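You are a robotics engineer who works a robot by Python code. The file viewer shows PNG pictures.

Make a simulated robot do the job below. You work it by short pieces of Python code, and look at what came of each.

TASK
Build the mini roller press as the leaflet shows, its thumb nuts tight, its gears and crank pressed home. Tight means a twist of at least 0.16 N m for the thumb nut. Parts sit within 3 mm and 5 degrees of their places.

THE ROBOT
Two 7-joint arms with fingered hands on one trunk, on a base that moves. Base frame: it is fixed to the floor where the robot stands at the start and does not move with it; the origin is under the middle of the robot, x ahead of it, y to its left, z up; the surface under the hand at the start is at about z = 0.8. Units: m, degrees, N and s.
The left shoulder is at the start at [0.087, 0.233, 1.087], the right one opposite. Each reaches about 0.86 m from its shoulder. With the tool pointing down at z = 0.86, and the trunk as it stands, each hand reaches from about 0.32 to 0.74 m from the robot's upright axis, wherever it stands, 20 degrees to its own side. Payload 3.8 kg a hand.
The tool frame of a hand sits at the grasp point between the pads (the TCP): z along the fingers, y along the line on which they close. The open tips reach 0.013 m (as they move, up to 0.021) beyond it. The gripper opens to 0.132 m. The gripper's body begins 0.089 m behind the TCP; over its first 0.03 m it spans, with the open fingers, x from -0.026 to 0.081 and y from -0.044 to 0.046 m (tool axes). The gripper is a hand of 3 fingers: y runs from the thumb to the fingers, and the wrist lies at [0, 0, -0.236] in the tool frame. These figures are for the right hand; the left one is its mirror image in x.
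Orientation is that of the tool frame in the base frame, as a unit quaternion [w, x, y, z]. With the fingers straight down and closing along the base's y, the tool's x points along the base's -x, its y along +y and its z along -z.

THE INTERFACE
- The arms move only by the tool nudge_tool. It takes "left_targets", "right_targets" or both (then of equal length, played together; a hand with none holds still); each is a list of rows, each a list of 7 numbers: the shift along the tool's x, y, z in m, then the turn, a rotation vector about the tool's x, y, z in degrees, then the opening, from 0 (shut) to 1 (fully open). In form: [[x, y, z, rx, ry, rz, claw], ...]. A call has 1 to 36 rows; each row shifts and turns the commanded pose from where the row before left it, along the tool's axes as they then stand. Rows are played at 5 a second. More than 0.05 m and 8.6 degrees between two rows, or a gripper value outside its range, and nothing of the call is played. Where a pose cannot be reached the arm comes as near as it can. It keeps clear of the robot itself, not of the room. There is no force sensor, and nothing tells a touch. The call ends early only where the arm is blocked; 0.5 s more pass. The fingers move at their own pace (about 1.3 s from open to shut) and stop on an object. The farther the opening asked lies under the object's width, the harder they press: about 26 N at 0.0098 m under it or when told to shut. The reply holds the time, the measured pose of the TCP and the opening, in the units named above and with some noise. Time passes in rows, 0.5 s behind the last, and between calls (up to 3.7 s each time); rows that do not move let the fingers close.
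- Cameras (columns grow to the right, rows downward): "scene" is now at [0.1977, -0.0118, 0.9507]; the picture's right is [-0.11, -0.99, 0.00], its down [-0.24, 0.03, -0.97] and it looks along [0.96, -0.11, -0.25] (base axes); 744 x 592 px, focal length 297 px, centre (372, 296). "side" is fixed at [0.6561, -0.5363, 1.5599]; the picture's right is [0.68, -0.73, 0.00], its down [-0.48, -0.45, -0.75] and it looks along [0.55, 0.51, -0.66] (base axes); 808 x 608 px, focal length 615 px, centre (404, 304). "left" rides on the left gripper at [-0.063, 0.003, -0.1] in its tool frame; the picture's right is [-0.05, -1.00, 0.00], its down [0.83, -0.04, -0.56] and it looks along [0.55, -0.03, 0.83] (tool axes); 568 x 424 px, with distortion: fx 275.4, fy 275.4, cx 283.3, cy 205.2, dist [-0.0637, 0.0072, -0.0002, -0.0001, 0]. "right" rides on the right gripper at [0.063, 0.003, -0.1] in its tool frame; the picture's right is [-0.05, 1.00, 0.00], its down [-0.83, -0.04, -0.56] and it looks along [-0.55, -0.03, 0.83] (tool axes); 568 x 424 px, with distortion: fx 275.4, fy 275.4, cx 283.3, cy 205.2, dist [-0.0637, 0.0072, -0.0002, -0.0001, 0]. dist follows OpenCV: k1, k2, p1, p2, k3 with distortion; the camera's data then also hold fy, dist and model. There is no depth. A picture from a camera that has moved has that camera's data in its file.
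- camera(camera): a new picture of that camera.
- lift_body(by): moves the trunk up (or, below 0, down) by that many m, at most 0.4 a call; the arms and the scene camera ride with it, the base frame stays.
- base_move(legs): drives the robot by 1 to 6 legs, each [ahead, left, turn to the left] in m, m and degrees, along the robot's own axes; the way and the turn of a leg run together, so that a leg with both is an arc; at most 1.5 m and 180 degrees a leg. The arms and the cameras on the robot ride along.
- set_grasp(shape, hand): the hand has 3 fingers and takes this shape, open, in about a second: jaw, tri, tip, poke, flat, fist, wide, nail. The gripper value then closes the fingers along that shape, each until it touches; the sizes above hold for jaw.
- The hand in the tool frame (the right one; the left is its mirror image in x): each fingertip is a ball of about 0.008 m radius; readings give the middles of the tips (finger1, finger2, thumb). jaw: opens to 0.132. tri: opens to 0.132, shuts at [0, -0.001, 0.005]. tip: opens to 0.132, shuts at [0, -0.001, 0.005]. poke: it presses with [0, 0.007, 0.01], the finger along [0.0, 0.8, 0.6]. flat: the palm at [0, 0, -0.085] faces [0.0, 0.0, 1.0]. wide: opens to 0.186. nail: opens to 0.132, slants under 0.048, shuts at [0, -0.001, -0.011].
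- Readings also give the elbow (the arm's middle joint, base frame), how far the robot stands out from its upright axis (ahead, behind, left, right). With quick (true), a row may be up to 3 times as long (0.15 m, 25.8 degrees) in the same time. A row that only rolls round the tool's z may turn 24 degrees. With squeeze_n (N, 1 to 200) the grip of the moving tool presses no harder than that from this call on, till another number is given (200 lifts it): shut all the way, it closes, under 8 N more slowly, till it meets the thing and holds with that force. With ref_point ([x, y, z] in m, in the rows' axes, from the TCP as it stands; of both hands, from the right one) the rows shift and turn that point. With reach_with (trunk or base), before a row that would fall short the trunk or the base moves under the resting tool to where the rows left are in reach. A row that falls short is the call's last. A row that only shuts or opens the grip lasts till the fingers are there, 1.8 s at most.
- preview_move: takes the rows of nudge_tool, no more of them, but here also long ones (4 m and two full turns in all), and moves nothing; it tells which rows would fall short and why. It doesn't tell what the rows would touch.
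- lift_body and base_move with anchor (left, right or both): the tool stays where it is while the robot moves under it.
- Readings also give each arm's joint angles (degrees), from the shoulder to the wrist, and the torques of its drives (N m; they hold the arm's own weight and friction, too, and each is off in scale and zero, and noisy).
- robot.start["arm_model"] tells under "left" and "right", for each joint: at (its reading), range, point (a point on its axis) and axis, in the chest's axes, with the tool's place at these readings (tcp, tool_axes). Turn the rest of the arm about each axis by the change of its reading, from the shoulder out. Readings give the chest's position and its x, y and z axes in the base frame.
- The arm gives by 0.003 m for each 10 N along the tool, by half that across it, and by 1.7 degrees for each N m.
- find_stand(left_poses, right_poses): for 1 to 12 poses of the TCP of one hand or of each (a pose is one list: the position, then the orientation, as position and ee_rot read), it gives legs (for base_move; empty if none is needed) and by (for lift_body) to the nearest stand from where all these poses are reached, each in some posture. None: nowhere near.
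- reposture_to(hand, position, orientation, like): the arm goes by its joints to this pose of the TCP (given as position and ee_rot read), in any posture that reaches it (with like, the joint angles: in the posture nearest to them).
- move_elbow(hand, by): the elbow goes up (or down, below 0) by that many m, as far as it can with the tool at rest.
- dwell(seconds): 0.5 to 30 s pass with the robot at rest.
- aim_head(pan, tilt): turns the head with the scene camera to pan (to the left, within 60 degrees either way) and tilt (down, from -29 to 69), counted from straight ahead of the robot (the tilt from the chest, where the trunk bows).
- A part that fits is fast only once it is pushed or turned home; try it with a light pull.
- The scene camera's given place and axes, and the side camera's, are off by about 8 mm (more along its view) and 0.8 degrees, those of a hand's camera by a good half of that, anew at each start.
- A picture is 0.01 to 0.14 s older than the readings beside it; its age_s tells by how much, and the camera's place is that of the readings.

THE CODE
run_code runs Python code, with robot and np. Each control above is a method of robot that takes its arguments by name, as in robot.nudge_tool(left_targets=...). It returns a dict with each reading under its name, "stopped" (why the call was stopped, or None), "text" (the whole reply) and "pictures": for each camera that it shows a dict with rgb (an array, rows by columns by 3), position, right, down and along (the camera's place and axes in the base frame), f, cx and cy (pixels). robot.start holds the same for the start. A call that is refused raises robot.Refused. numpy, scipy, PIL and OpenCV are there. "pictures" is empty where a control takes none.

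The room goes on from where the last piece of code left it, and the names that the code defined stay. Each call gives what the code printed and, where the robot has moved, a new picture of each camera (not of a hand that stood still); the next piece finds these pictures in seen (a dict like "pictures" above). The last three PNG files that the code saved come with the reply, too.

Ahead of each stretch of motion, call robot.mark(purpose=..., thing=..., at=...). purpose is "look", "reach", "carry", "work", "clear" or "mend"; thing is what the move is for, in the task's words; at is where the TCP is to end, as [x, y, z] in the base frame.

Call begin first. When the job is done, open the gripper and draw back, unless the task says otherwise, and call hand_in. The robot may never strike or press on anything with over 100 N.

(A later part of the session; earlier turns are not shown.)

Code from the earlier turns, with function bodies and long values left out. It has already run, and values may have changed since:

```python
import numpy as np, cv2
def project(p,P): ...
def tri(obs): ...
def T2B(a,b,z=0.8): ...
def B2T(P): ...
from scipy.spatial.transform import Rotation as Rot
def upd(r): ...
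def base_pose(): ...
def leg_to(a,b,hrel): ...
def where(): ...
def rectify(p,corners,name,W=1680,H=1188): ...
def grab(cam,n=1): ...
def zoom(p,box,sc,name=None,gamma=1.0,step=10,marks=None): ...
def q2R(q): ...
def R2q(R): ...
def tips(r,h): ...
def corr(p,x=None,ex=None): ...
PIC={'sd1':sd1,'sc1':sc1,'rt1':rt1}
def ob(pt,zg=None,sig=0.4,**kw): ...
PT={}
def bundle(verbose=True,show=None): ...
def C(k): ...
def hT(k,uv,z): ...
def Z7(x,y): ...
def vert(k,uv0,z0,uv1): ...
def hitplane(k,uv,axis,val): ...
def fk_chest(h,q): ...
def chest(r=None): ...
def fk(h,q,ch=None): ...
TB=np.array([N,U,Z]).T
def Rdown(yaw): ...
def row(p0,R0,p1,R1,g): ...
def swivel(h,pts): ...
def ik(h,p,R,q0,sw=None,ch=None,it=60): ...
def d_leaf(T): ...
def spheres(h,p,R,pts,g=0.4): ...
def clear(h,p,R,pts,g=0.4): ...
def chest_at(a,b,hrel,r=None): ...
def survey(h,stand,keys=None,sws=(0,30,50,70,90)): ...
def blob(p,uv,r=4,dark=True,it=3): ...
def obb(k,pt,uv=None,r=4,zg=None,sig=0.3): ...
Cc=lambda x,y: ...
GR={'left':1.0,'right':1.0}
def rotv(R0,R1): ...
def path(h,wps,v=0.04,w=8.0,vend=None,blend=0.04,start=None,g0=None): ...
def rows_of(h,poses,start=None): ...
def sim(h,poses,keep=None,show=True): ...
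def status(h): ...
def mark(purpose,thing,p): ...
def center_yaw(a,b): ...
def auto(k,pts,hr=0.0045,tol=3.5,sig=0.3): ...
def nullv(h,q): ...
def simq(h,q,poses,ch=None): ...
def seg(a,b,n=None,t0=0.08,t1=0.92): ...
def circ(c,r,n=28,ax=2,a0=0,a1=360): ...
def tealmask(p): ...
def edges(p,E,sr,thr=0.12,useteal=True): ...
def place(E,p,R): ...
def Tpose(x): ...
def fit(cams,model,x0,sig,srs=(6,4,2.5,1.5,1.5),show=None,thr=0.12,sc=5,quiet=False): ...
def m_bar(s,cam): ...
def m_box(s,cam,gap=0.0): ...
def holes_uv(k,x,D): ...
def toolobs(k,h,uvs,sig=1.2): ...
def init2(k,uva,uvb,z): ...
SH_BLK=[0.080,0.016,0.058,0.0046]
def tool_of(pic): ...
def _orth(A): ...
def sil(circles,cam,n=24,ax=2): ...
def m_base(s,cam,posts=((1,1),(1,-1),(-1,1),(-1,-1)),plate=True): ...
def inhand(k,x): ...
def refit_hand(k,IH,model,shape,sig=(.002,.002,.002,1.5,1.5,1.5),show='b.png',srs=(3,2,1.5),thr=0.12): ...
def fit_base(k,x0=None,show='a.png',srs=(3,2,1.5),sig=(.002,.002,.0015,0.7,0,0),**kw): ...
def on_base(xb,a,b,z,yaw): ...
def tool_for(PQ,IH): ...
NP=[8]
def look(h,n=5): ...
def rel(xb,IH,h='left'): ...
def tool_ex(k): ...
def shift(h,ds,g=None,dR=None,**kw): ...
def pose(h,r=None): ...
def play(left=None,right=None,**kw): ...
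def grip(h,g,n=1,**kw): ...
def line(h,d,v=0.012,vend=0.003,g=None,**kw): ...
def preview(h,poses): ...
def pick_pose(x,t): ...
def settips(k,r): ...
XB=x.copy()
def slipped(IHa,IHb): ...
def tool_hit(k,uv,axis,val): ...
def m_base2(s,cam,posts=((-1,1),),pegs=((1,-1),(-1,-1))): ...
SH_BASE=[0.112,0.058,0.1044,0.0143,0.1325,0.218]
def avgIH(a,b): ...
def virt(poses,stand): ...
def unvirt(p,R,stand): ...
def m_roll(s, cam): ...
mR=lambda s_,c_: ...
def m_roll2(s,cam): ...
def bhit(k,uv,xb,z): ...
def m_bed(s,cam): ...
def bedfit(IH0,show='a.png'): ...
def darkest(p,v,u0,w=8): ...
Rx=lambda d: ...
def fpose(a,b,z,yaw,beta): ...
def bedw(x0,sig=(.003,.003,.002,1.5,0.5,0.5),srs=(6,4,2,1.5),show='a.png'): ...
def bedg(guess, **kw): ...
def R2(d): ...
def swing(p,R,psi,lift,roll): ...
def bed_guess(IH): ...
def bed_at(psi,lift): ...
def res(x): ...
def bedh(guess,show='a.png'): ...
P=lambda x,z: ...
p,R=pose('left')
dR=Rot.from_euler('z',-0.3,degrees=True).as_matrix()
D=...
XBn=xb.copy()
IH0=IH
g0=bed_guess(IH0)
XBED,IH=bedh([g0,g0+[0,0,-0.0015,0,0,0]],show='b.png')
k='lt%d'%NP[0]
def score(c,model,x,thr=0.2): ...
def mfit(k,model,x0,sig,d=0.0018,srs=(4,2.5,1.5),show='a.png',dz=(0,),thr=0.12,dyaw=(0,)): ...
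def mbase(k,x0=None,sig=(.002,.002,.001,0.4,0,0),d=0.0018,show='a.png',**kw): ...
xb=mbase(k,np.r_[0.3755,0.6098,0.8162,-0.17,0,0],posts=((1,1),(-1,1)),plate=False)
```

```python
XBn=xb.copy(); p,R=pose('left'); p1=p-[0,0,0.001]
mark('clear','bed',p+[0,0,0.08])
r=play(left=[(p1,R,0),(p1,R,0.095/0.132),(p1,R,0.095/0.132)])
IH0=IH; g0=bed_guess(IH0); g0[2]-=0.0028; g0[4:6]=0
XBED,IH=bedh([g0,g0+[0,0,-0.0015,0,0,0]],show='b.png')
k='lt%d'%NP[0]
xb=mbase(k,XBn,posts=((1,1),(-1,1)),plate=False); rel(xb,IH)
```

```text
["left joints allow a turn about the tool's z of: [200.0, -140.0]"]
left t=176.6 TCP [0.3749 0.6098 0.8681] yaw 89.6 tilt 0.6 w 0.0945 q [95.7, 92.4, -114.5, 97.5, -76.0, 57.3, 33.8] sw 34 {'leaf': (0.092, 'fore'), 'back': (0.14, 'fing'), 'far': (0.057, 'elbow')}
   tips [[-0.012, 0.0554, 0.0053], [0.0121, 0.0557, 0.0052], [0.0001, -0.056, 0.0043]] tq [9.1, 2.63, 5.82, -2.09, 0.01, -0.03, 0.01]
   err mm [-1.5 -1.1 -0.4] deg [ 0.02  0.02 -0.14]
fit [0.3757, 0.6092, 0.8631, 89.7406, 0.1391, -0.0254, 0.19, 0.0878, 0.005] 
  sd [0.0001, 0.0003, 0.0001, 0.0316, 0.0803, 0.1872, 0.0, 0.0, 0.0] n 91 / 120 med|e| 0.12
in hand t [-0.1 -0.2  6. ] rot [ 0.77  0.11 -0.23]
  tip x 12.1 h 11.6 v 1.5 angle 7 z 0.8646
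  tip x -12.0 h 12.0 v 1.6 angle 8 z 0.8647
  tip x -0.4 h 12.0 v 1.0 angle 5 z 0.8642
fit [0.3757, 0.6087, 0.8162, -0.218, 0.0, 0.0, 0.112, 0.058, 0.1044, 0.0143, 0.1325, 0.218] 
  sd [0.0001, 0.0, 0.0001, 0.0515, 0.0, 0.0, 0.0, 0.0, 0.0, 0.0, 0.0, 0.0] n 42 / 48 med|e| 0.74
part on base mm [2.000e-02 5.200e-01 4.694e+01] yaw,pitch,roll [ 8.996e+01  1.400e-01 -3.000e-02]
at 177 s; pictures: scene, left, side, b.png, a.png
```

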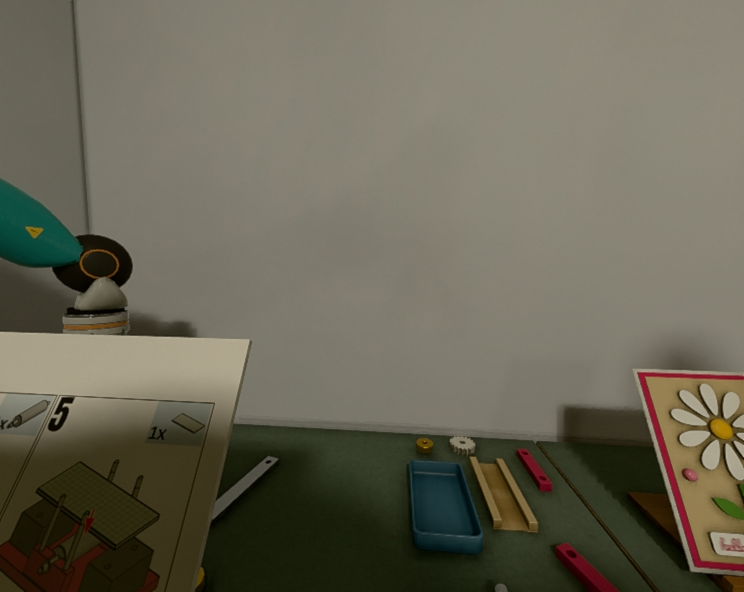

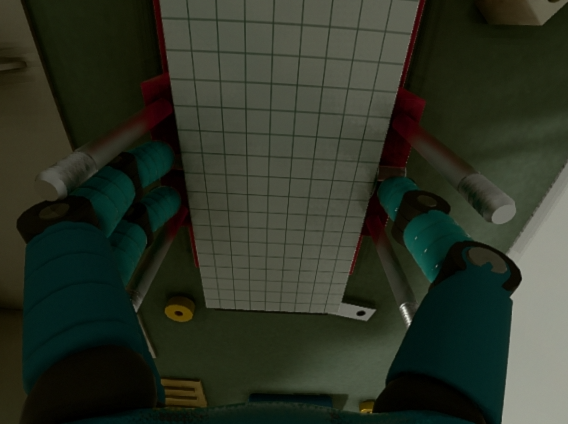

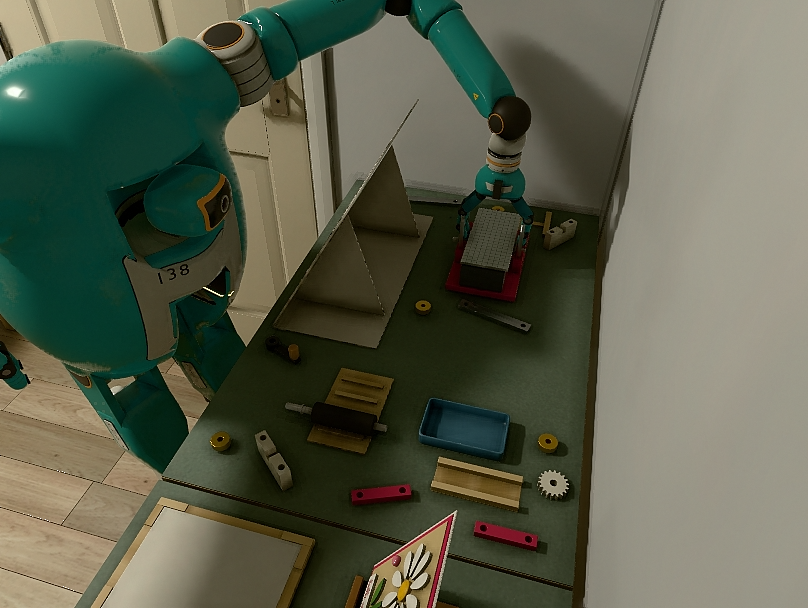

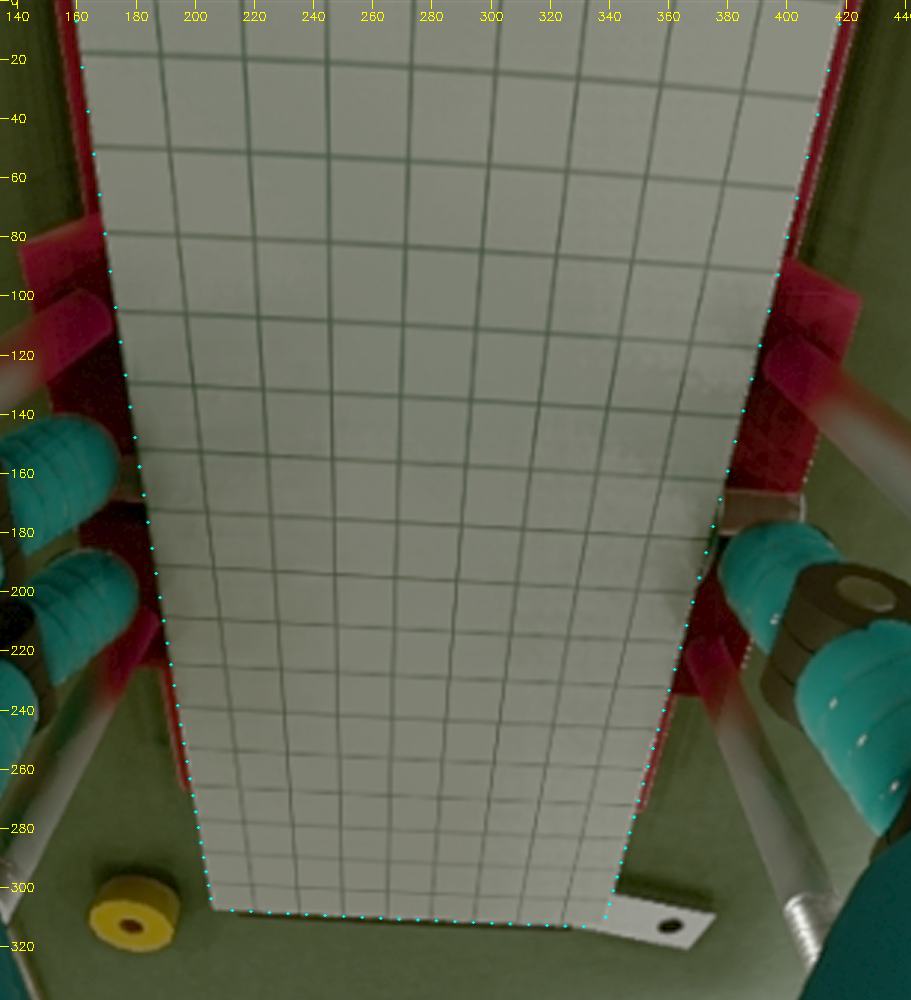

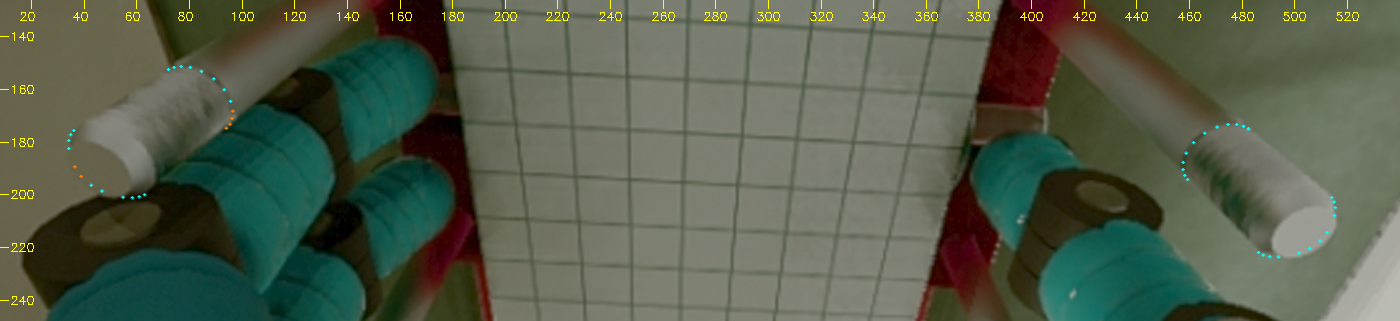

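```python
def clear(h,p,R,pts,g=0.4):
    L=spheres(h,p,R,pts,g); T=B2T(np.array([l[0] for l in L])); r=np.array([l[1] for l in L])
    dl=d_leaf(T)-r; db=0.588-T[:,0]-r; df=np.where(T[:,0]<-0.02,0.80,0.853)-T[:,1]-r
    return {'leaf':(round(dl.min(),3),L[dl.argmin()][2]),'back':(round(db.min(),3),L[db.argmin()][2]),'far':(round(df.min(),3),L[df.argmin()][2])}
r=line('left',(0,0,0.076),v=0.02,vend=0.008)
r=upd(robot.set_grasp(shape='jaw',hand='left')); GR['left']=1.0
k=look('left',5); zoom(PIC[k],(0,0,568,424),2.2,'a.png',0.6,step=40)
sd=grab('side',8); PIC['sd9']=sd; zoom(sd,(470,170,610,270),9,'b.png',0.55,step=10)
print(center_yaw('wh2a','wh2b'),[B2T(PT[n]).round(4) for n in('wh2a','wh2b')])
```

```text
["left joints allow a turn about the tool's z of: [200.0, -140.0]"]
left t=178.3 TCP [0.3752 0.611  0.9445] yaw 89.6 tilt 0.6 w 0.0951 q [102.4, 98.0, -109.4, 99.7, -74.8, 69.5, 33.2] sw 26 {'leaf': (0.127, 'fing'), 'back': (0.132, 'fing'), 'far': (0.035, 'elbow')}
   tips [[-0.012, 0.0554, 0.0053], [0.0121, 0.0557, 0.0052], [0.0001, -0.056, 0.0043]] tq [8.45, 1.5, 6.54, -2.06, -0.02, 0.08, 0.04]
   err mm [-0.4  1.9 -0.7] deg [ 0.17 -0.05 -0.11]
(array([0.50406417, 0.7209779 , 0.83793626]), np.float64(53.96082392184266)) [array([0.487 , 0.6975, 0.8379]), array([0.5211, 0.7444, 0.8379])]
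at 179 s; pictures: scene, left, side, a.png, b.png
```

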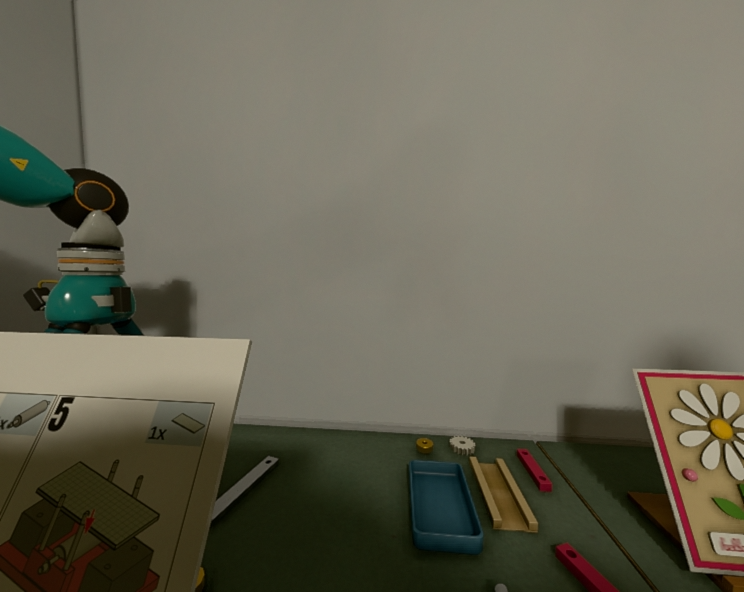

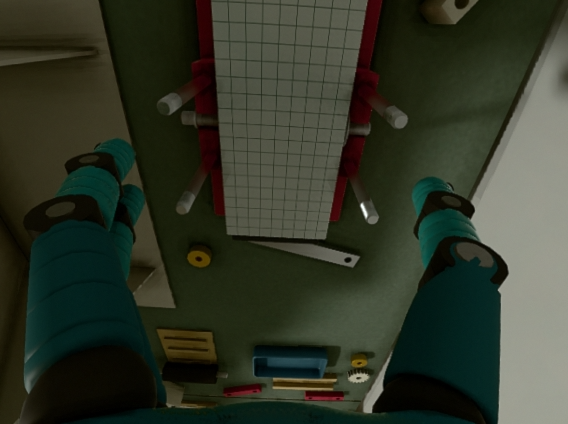

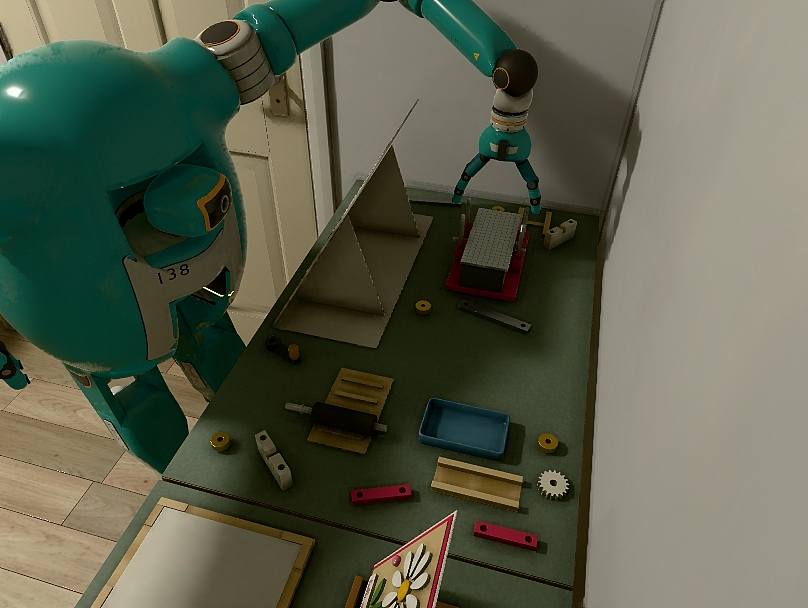

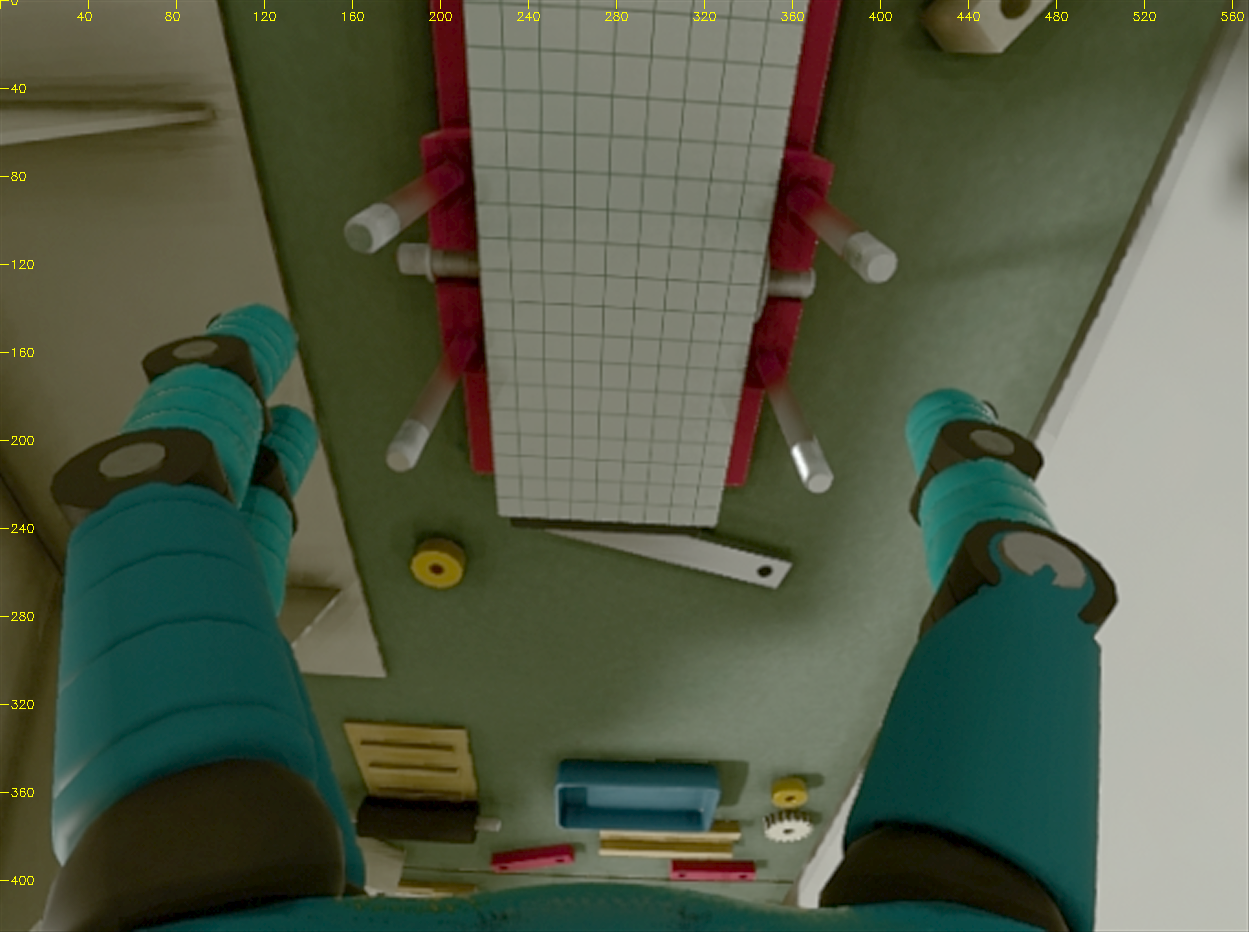

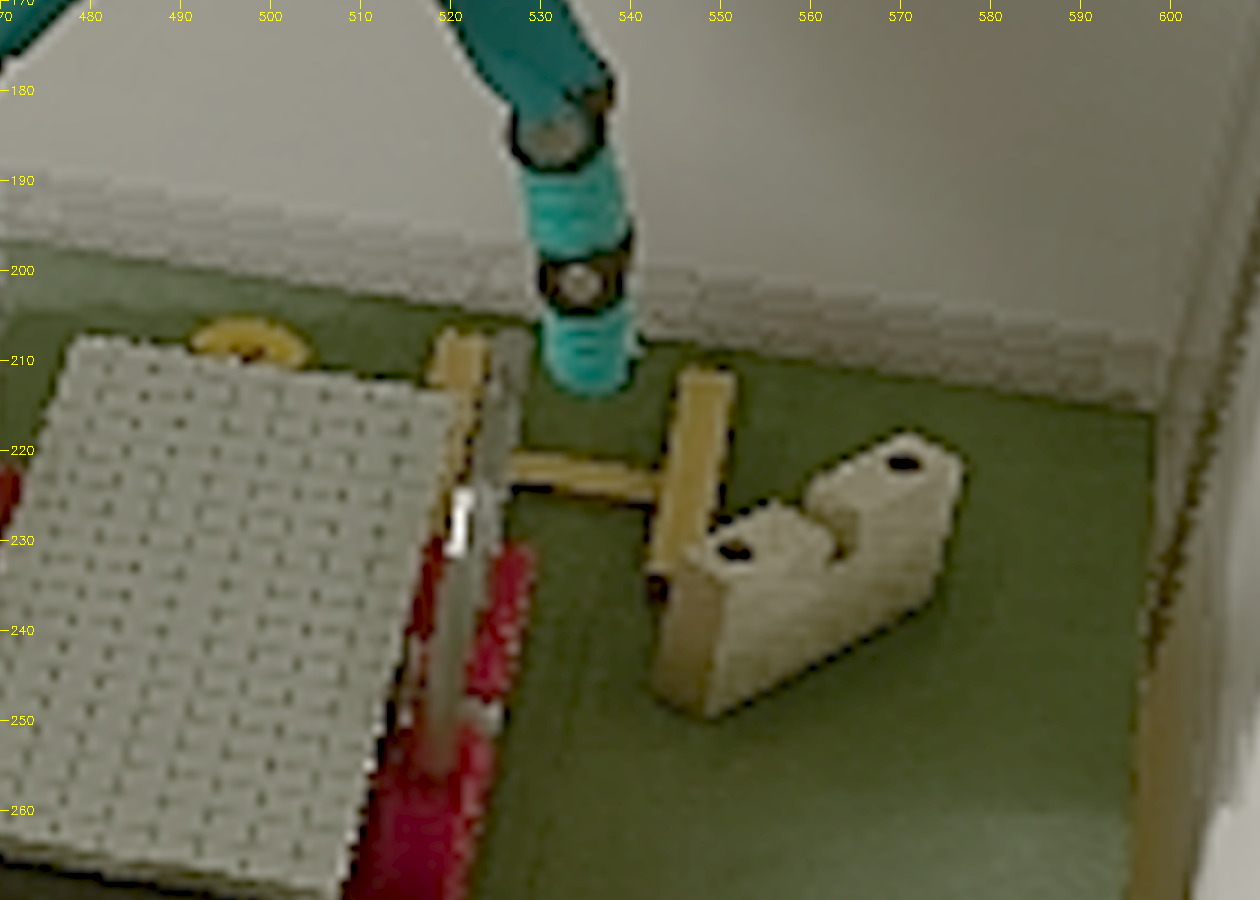

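```python
xw=np.array([0.5041,0.7210,0.8379,53.96,0,0])
pg,Rg=pick_pose(xw,(0,-0.0005,-0.0095)); g=0.040/0.132
ph=pg+[0,0,0.04]
L=path('left',[(T2B(0.48,0.70,0.945),Rg,g),(ph+[0,0,0.02],Rg,g),(ph,Rg,g)],v=0.03,w=8,vend=0.006,blend=0.03); print(len(L))
sim('left',L+[(pg,Rg,g)]); preview('left',L+[(pg,Rg,g)])
for p_,R_,g_ in L: 
    y=0.008+0.066*g_; print([B2T(p_+R_@np.array(t)).round(3).tolist() for t in((0,y,0.013),(0,-y,0.013),(-0.081,0,-0.1))])
```

```text
10
sim left 11 rows; q [  76.   67. -103.   31.  -53.   69.  -46.] sw 41 maxdq 13 {'leaf': (0.028, 'elbow', 10), 'back': (0.023, 'cam', 8), 'far': (0.039, 'elbow', 0)}
preview: every row is in reach
[[0.317, 0.624, 0.933], [0.455, 0.614, 0.931], [0.393, 0.7, 1.045]]
[[0.343, 0.645, 0.933], [0.464, 0.624, 0.932], [0.419, 0.714, 1.045]]
[[0.375, 0.668, 0.932], [0.475, 0.637, 0.932], [0.45, 0.73, 1.045]]
[[0.407, 0.689, 0.932], [0.485, 0.653, 0.932], [0.48, 0.744, 1.045]]
[[0.438, 0.706, 0.931], [0.495, 0.671, 0.931], [0.51, 0.757, 1.044]]
[[0.46, 0.719, 0.92], [0.506, 0.686, 0.92], [0.531, 0.768, 1.033]]
[[0.471, 0.729, 0.898], [0.517, 0.696, 0.898], [0.542, 0.778, 1.011]]
[[0.479, 0.736, 0.879], [0.525, 0.703, 0.879], [0.55, 0.785, 0.992]]
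[[0.481, 0.738, 0.864], [0.526, 0.705, 0.864], [0.551, 0.787, 0.977]]
[[0.481, 0.738, 0.855], [0.526, 0.705, 0.855], [0.551, 0.787, 0.968]]
at 179 s; pictures: scene, side
```

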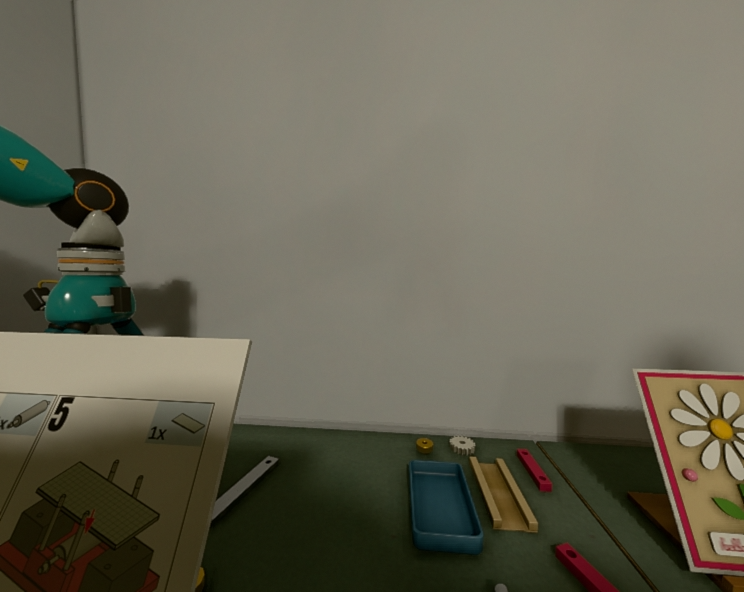

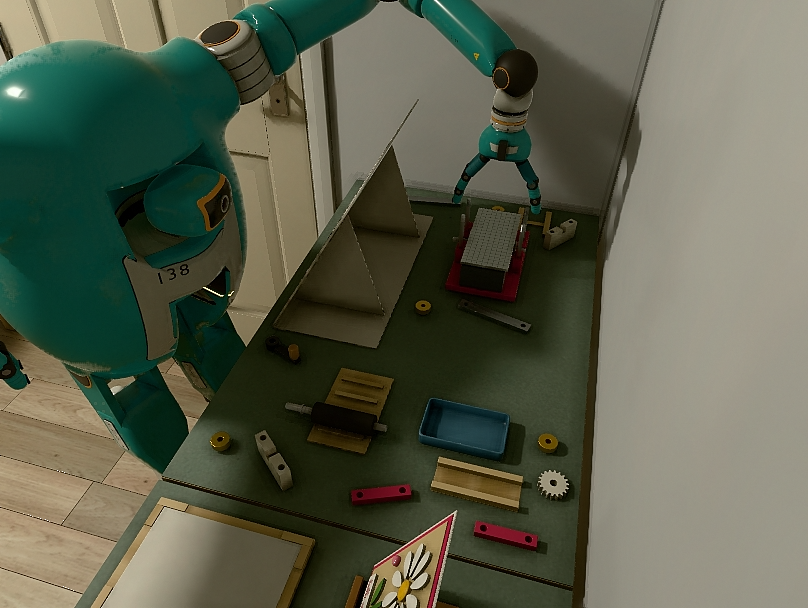

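```python
L=path('left',[(T2B(0.48,0.70,0.95),Rg,g),(ph+[0,0,0.02],Rg,g),(ph,Rg,g)],v=0.03,w=8,vend=0.006,blend=0.03)
mark('reach','white notched block',pg)
r=play(left=L)
k=look('left',5)
HW=0.0372
xw2=mfit(k,m_bar,list(xw)+SH_BLK,[.003,.003,.002,2,0,0,0,0,0,0],d=0.002); IH=inhand(k,xw2)
```

```text
["left joints allow a turn about the tool's z of: [130.0, -220.0]"]
left t=181.6 TCP [0.5023 0.7206 0.8673] yaw 54.4 tilt 0.2 w 0.0389 q [80.1, 72.1, -103.6, 37.4, -55.4, 70.4, -42.4] sw 38 {'leaf': (0.053, 'elbow'), 'back': (0.025, 'cam'), 'far': (0.056, 'cam')}
   tips [[-0.0115, 0.0241, 0.0053], [0.0124, 0.0248, 0.0036], [0.0005, -0.0284, 0.0037]] tq [11.92, 7.71, 3.05, -3.66, -0.08, -0.15, 0.04]
   err mm [-1.4 -0.7 -1.1] deg [ 0.12  0.11 -0.46]
fit [0.5033, 0.7216, 0.8394, 53.8854, 0.0, 0.0, 0.08, 0.016, 0.058, 0.0046] 
  sd [0.0, 0.0001, 0.0002, 0.0539, 0.0, 0.0, 0.0, 0.0, 0.0, 0.0] n 144 / 144 med|e| 0.16
in hand t [-0.  -0.8 29.2] rot [-0.08 -0.2   0.5 ]
at 182 s; pictures: scene, left, side, a.png
```

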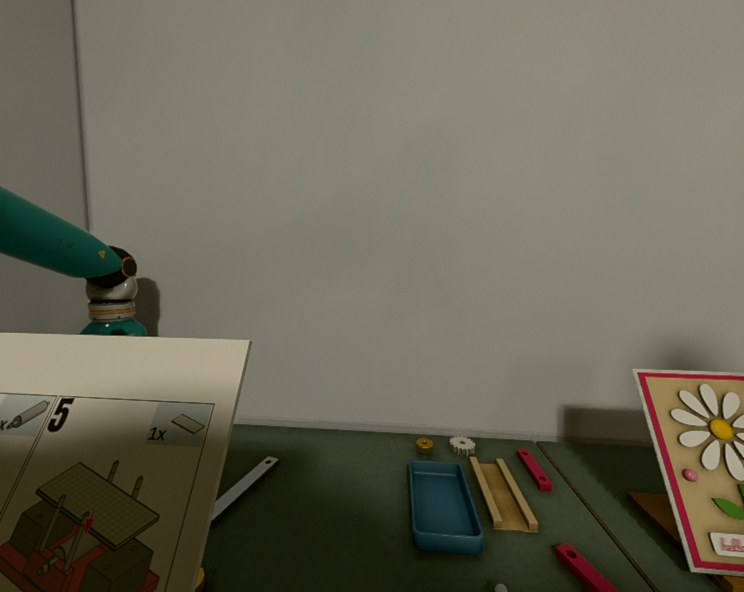

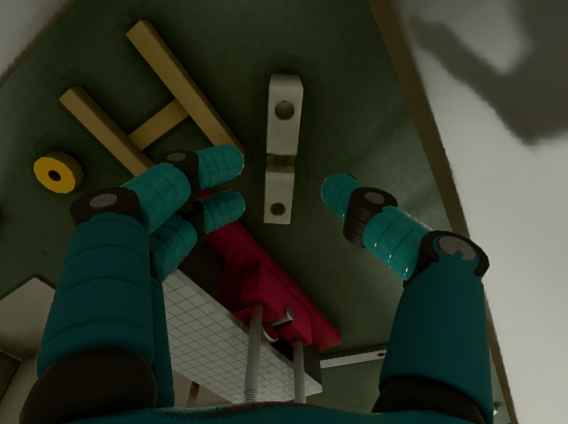

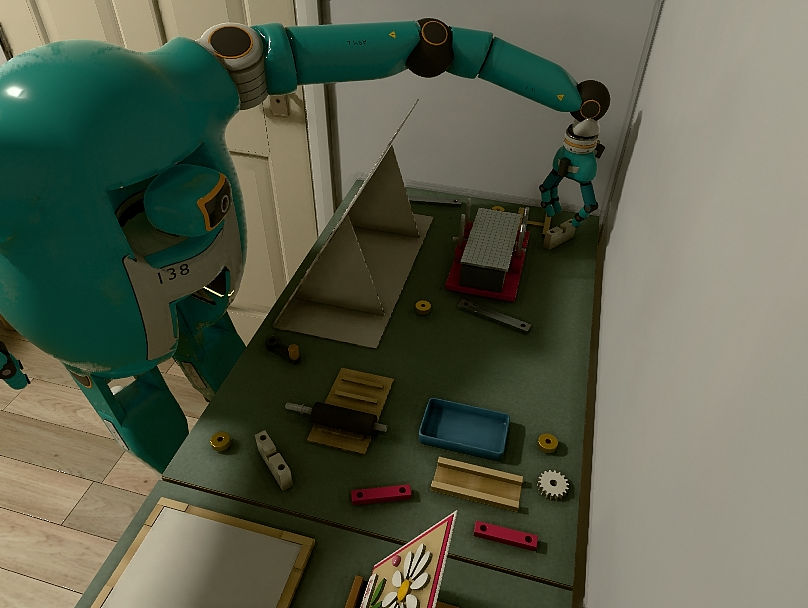

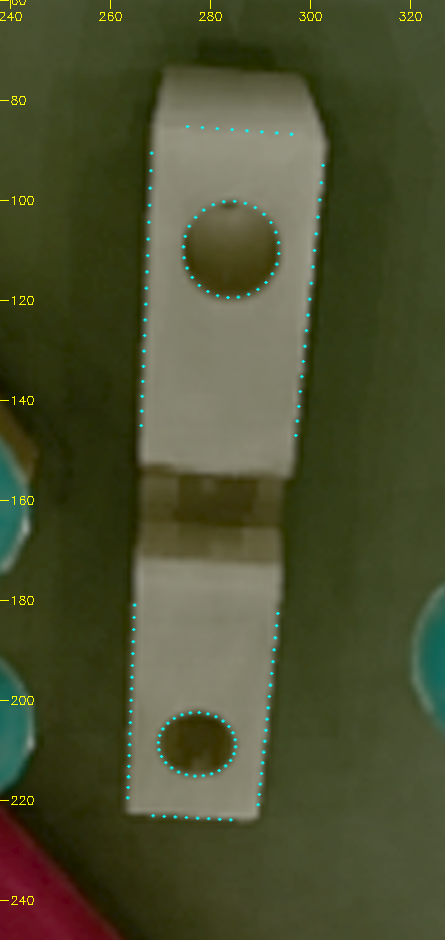

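```python
def pick(x,t,gopen,sq,thing,v=0.014,nclose=1):
    p1,R1=pick_pose(x,t)
    L=path('left',[(p1,R1,gopen)],v=v,vend=0.003)
    mark('reach',thing,p1)
    play(left=L+[(p1,R1,0)]*nclose,squeeze_n=sq)
    return np.array(t,float),np.diag([-1.,1,-1])
def mhand(IH0,model,shape,sig=(.002,.002,.002,1.5,1.5,1.5),d=0.0015,show='b.png',dz=(0,),n=5,thr=0.12):
    k=look('left',n); x=mfit(k,model,list(bed_guess(IH0))+list(shape),list(sig)+[0]*len(shape),d=d,show=show,dz=dz,thr=thr); return inhand(k,x),x,k
IH0=pick(xw2,(0,-0.0008,-0.0105),0.036/0.132,14,'white notched block',nclose=2)
IH,x,k=mhand(IH0,m_bar,SH_BLK)
```

```text
["left joints allow a turn about the tool's z of: [130.0, -220.0]"]
left t=184.6 TCP [0.5028 0.7215 0.8284] yaw 53.9 tilt 0.2 w 0.0119 q [74.9, 67.4, -102.0, 31.1, -53.6, 68.5, -45.7] sw 40 {'leaf': (0.026, 'elbow'), 'back': (0.024, 'cam'), 'far': (0.056, 'cam')}
   tips [[-0.0118, 0.013, 0.0054], [0.013, 0.0128, 0.0046], [0.0001, -0.0147, 0.0038]] tq [12.32, 8.04, 2.79, -4.11, 0.0, -0.06, 0.0]
   err mm [ 0.1 -0.6 -0.5] deg [0.12 0.11 0.03]
fit [0.5038, 0.721, 0.8388, 54.5499, -0.6755, -0.5388, 0.08, 0.016, 0.058, 0.0046] 
  sd [0.0001, 0.0001, 0.0002, 0.0421, 0.1998, 0.8598, 0.0, 0.0, 0.0, 0.0] n 129 / 144 med|e| 0.13
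in hand t [  0.6  -0.6 -10.9] rot [ 0.55 -0.8  -0.64]
at 185 s; pictures: scene, left, side, b.png
```

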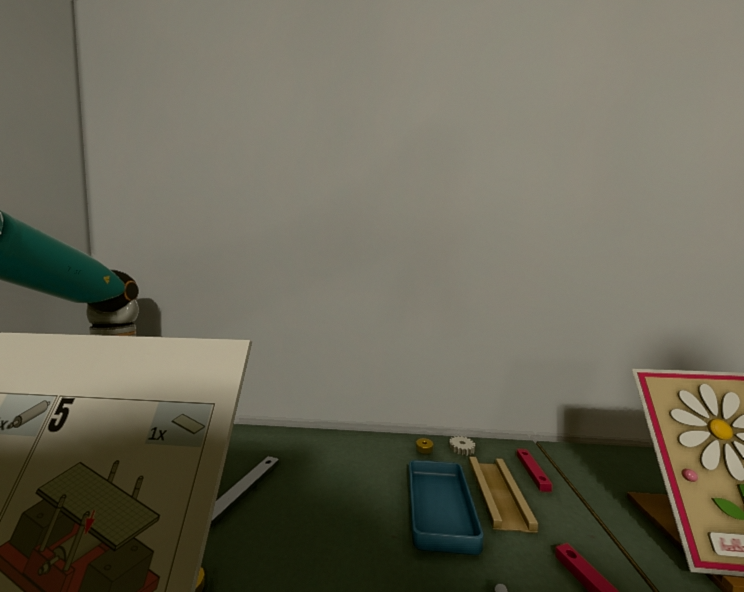

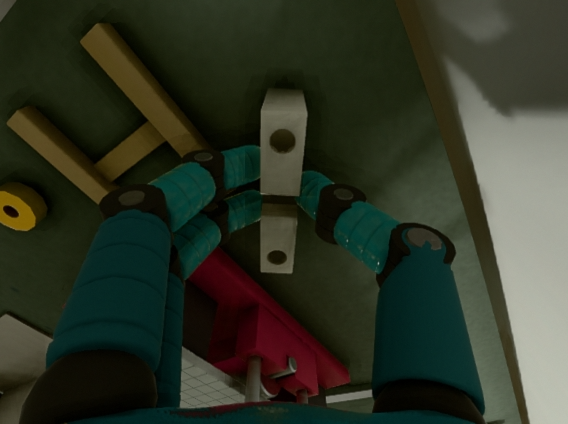

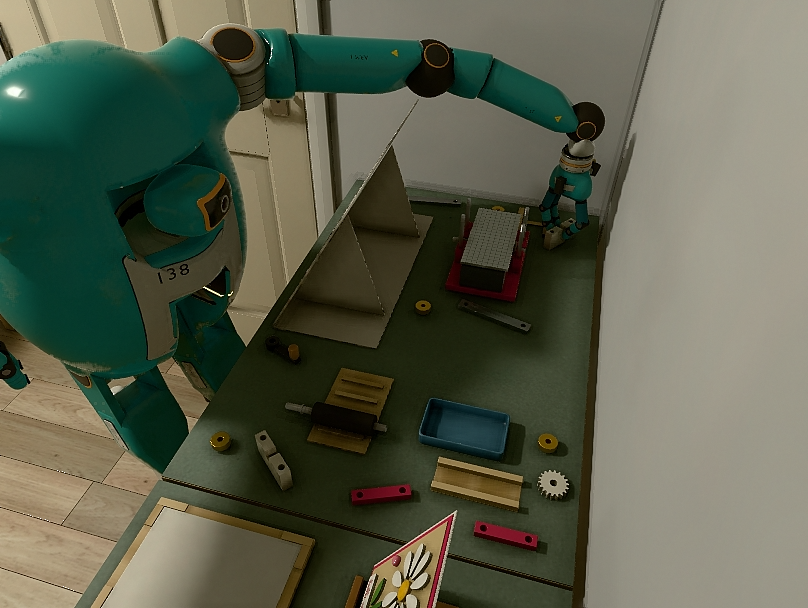

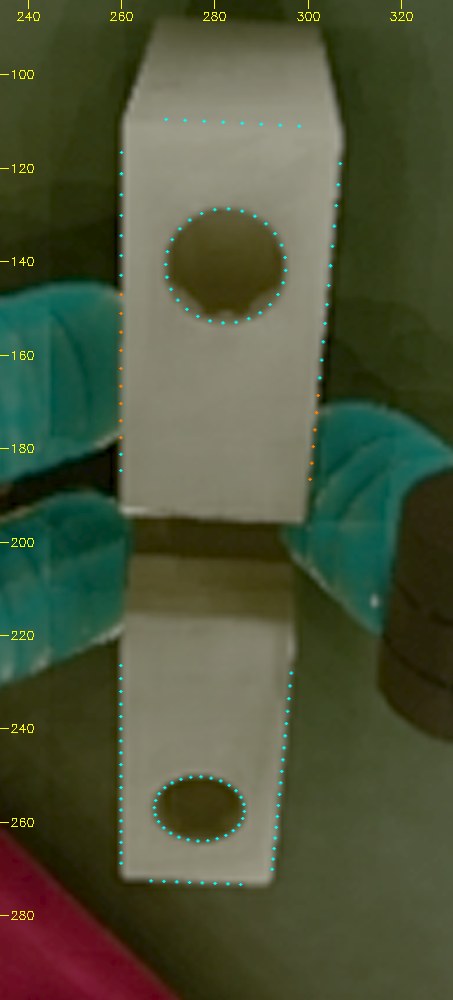

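```python
def m_blk(s,cam):
    L,Wd,D,hr,H=s[:5]; E=[m_bar(s[:4],cam)]; sx=np.sign(cam[0])
    if abs(cam[0])>L/2+0.005:
        for sy in(1,-1): E.append(seg((sx*L/2,sy*Wd/2,0),(sx*L/2,sy*Wd/2,-H),14,0.15,0.92))
        E.append(seg((sx*L/2,-Wd/2,-H),(sx*L/2,Wd/2,-H),8,0.2,0.8))
    return np.vstack(E)
x=fit([corr(PIC[k])],m_blk,list(x[:4])+[0,0]+SH_BLK+[0.038],[.002,.002,.002,1.5,0.3,1.5,0,0,0,0,0.002],srs=(3,2,1.5),show='c.png',thr=0.08); IH=inhand(k,x); HW=x[10]
SH_WH=SH_BLK+[HW]
XB=np.r_[0.3752,0.6096,0.8162,-0.2,0,0]
p,R=pose('left')
pA,RA=tool_for(on_base(XB,0.056+0.028,0,0.1044+0.007+HW,90),IH)
L=path('left',[(p+TB@np.array([-0.004,-0.004,0.07]),R,0),(pA+TB@np.array([0.015,0.03,0.002]),RA,0),(pA,RA,0)],v=0.03,w=8,vend=0.005,blend=0.03); print(len(L))
sim('left',[(a,b,0.1) for a,b,_ in L])
for p_,R_,g_ in L: print([B2T(p_+R_@(IH[0]+IH[1]@np.array([sx*0.04,0,-HW]))).round(3).tolist() for sx in(1,-1)])
```

```text
fit [0.5036, 0.7207, 0.8381, 54.5306, -0.0139, -0.9916, 0.08, 0.016, 0.058, 0.0046, 0.0377] 
  sd [0.0, 0.0001, 0.0001, 0.0428, 0.1156, 0.1268, 0.0, 0.0, 0.0, 0.0, 0.0006] n 166 / 180 med|e| 0.16
in hand t [  0.9  -0.6 -10.2] rot [ 1.   -0.14 -0.63]
10
sim left 10 rows; q [ 102.   84. -110.   75.  -66.   73.   21.] sw 30 maxdq 12 {'leaf': (0.038, 'elbow', 0), 'back': (0.024, 'cam', 0), 'far': (0.057, 'cam', 0)}
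[[0.526, 0.752, 0.816], [0.48, 0.687, 0.816]]
[[0.525, 0.751, 0.841], [0.479, 0.685, 0.841]]
[[0.522, 0.745, 0.867], [0.476, 0.68, 0.867]]
[[0.513, 0.734, 0.884], [0.476, 0.663, 0.884]]
[[0.502, 0.719, 0.897], [0.475, 0.644, 0.897]]
[[0.491, 0.703, 0.91], [0.475, 0.625, 0.91]]
[[0.48, 0.687, 0.923], [0.474, 0.607, 0.923]]
[[0.47, 0.671, 0.929], [0.47, 0.591, 0.929]]
[[0.463, 0.657, 0.928], [0.463, 0.577, 0.928]]
[[0.459, 0.649, 0.928], [0.459, 0.569, 0.928]]
at 185 s; pictures: c.png
```

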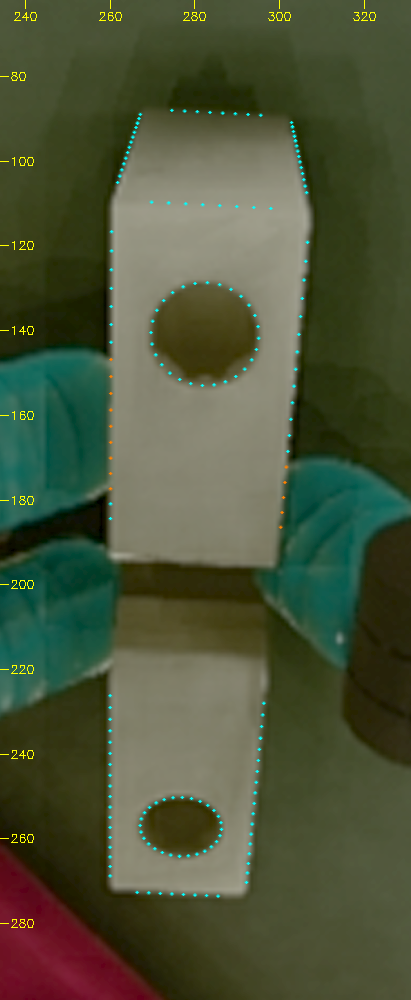

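```python
mark('carry','white notched block',pA)
r=play(left=L); IH0=IH
IH,x,k=mhand(IH0,m_blk,SH_WH,sig=(.0015,.0015,.0015,1,1,1),d=0.001,thr=0.08); slipped(IH0,IH)
xb=mbase(k,XB,posts=((1,1),(1,-1),(-1,1)),plate=False,sig=(.002,.002,.001,0.4,0,0)); rel(xb,IH)
```

```text
["left joints allow a turn about the tool's z of: [190.0, -160.0]"]
left t=187.0 TCP [0.4567 0.6104 0.9557] yaw 88.7 tilt 0.8 w 0.0116 q [103.3, 85.1, -111.2, 76.4, -66.2, 72.1, 20.8] sw 30 {'leaf': (0.136, 'elbow'), 'back': (0.071, 'fing'), 'far': (0.085, 'elbow')}
   tips [[-0.0118, 0.013, 0.0054], [0.013, 0.0128, 0.0046], [0.0001, -0.0147, 0.0038]] tq [11.52, 2.63, 6.23, -2.95, 0.06, 0.04, -0.02]
   err mm [-1.7  0.2  0.5] deg [ 0.19 -0.23  0.49]
fit [0.4596, 0.6088, 0.9652, 89.2532, -0.2895, -0.4622, 0.08, 0.016, 0.058, 0.0046, 0.0377] 
  sd [0.0, 0.0, 0.0001, 0.0427, 0.0847, 0.1389, 0.0, 0.0, 0.0, 0.0, 0.0] n 166 / 180 med|e| 0.16
in hand t [  0.9  -0.4 -10.3] rot [ 1.2  -0.33 -0.6 ]
slip mm 0.2 deg 0.3
fit [0.3766, 0.609, 0.816, -0.0766, 0.0, 0.0, 0.112, 0.058, 0.1044, 0.0143, 0.1325, 0.218] 
  sd [0.0001, 0.0001, 0.0002, 0.055, 0.0, 0.0, 0.0, 0.0, 0.0, 0.0, 0.0, 0.0] n 50 / 72 med|e| 0.14
part on base mm [ 82.98  -0.16 149.23] yaw,pitch,roll [89.33 -0.29 -0.46]
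at 187 s; pictures: scene, left, side, b.png, a.png
```

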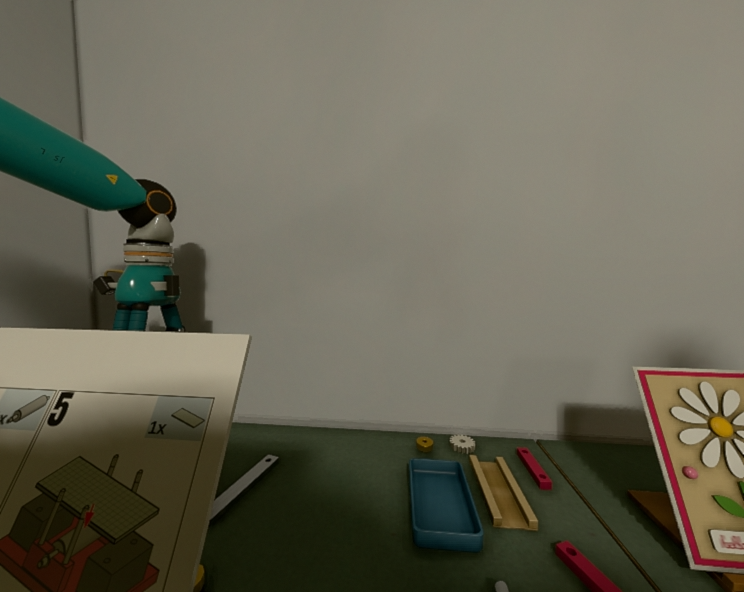

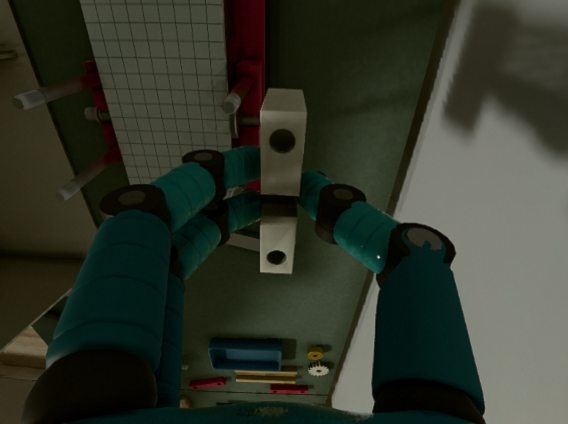

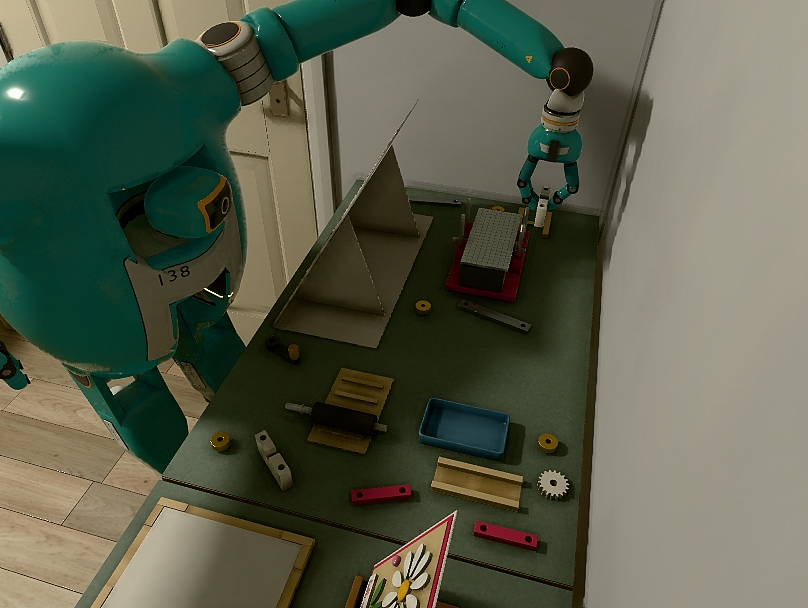

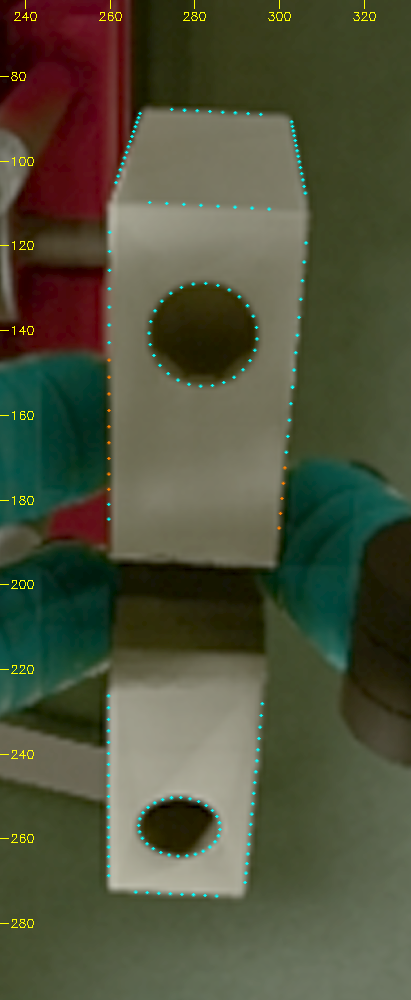

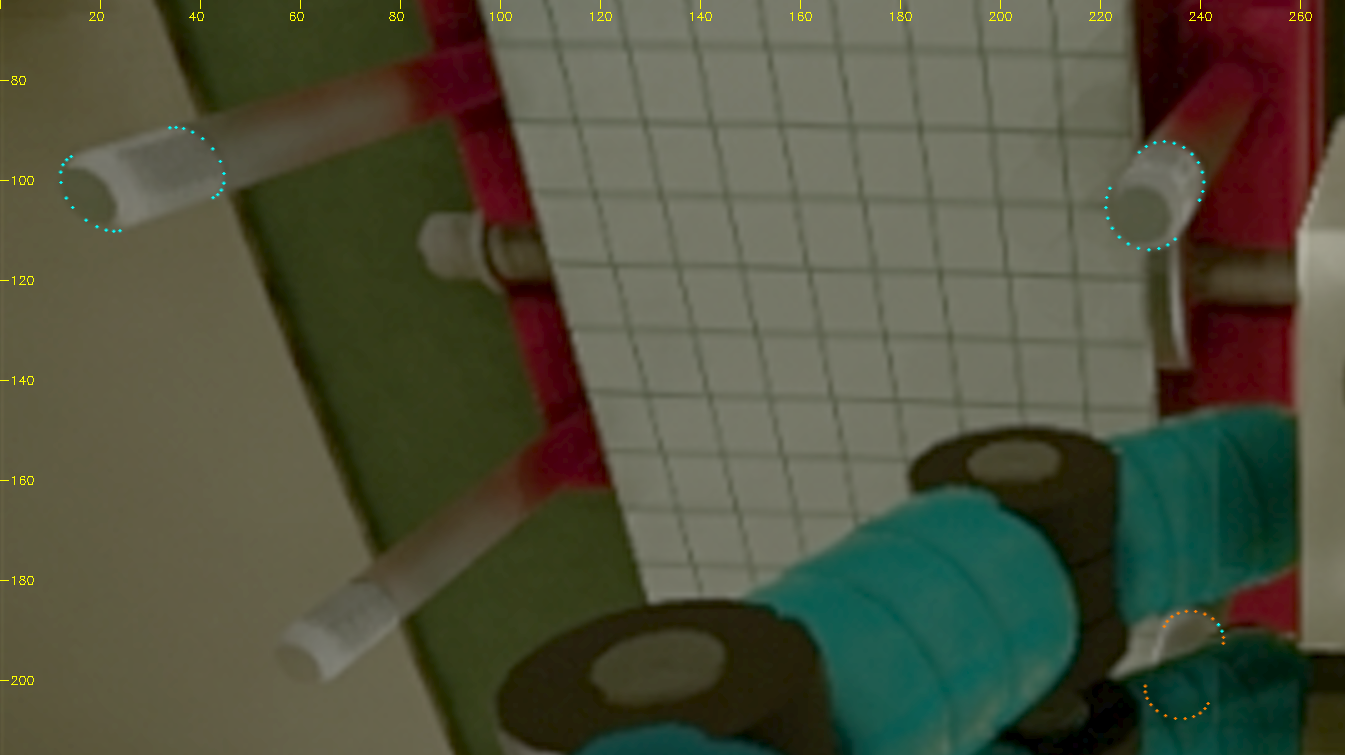

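```python
xb=mbase(k,xb,posts=((1,1),(-1,-1),(-1,1)),plate=False,d=0.0005); rel(xb,IH)
def goto(p1,R1,g=None,v=0.012,vend=0.003,w=6,**kw):
    return play(left=path('left',[(p1,R1,g)],v=v,w=w,vend=vend),**kw)
p1,R1=tool_for(on_base(xb,0.056,0,0.1044+0.003+HW,90),IH)
mark('carry','white notched block',p1-[0,0,0.071])
r=goto(p1,R1,0); IH0=IH
IH,x,k=mhand(IH0,m_blk,SH_WH,sig=(.0015,.0015,.0015,1,1,1),d=0.0005,thr=0.08); slipped(IH0,IH)
xb=mbase(k,xb,posts=((-1,-1),(-1,1)),plate=False,sig=(.002,.002,.0005,0.2,0,0)); rel(xb,IH)
```

```text
fit [0.3766, 0.6091, 0.816, -0.0751, 0.0, 0.0, 0.112, 0.058, 0.1044, 0.0143, 0.1325, 0.218] 
  sd [0.0001, 0.0001, 0.0001, 0.0488, 0.0, 0.0, 0.0, 0.0, 0.0, 0.0, 0.0, 0.0] n 70 / 72 med|e| 0.22
part on base mm [ 82.97  -0.18 149.2 ] yaw,pitch,roll [89.33 -0.29 -0.46]
["left joints allow a turn about the tool's z of: [200.0, -150.0]"]
left t=188.1 TCP [0.4293 0.6091 0.9513] yaw 89.6 tilt 1.2 w 0.0116 q [105.5, 88.9, -114.0, 84.2, -67.7, 70.2, 25.3] sw 30 {'leaf': (0.144, 'elbow'), 'back': (0.097, 'fing'), 'far': (0.069, 'elbow')}
   tips [[-0.0118, 0.013, 0.0054], [0.013, 0.0128, 0.0046], [0.0001, -0.0147, 0.0038]] tq [10.73, 1.41, 6.17, -3.06, 0.08, 0.01, 0.01]
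   err mm [-2.6 -0.7  0.4] deg [ 0.   -0.26 -0.3 ]
fit [0.4309, 0.6078, 0.9622, 90.1229, -0.1443, -0.04, 0.08, 0.016, 0.058, 0.0046, 0.0377] 
  sd [0.0, 0.0001, 0.0001, 0.044, 0.0927, 0.1504, 0.0, 0.0, 0.0, 0.0, 0.0] n 166 / 180 med|e| 0.19
in hand t [  0.9  -0.4 -10.2] rot [ 1.23 -0.3  -0.55]
slip mm 0.1 deg 0.1
fit [0.3747, 0.6087, 0.8171, -0.1622, 0.0, 0.0, 0.112, 0.058, 0.1044, 0.0143, 0.1325, 0.218] 
  sd [0.0002, 0.0002, 0.0003, 0.1245, 0.0, 0.0, 0.0, 0.0, 0.0, 0.0, 0.0, 0.0] n 43 / 48 med|e| 0.30
part on base mm [ 56.24  -0.71 145.09] yaw,pitch,roll [ 9.029e+01 -1.400e-01 -4.000e-02]
at 188 s; pictures: scene, left, side, b.png, a.png
```

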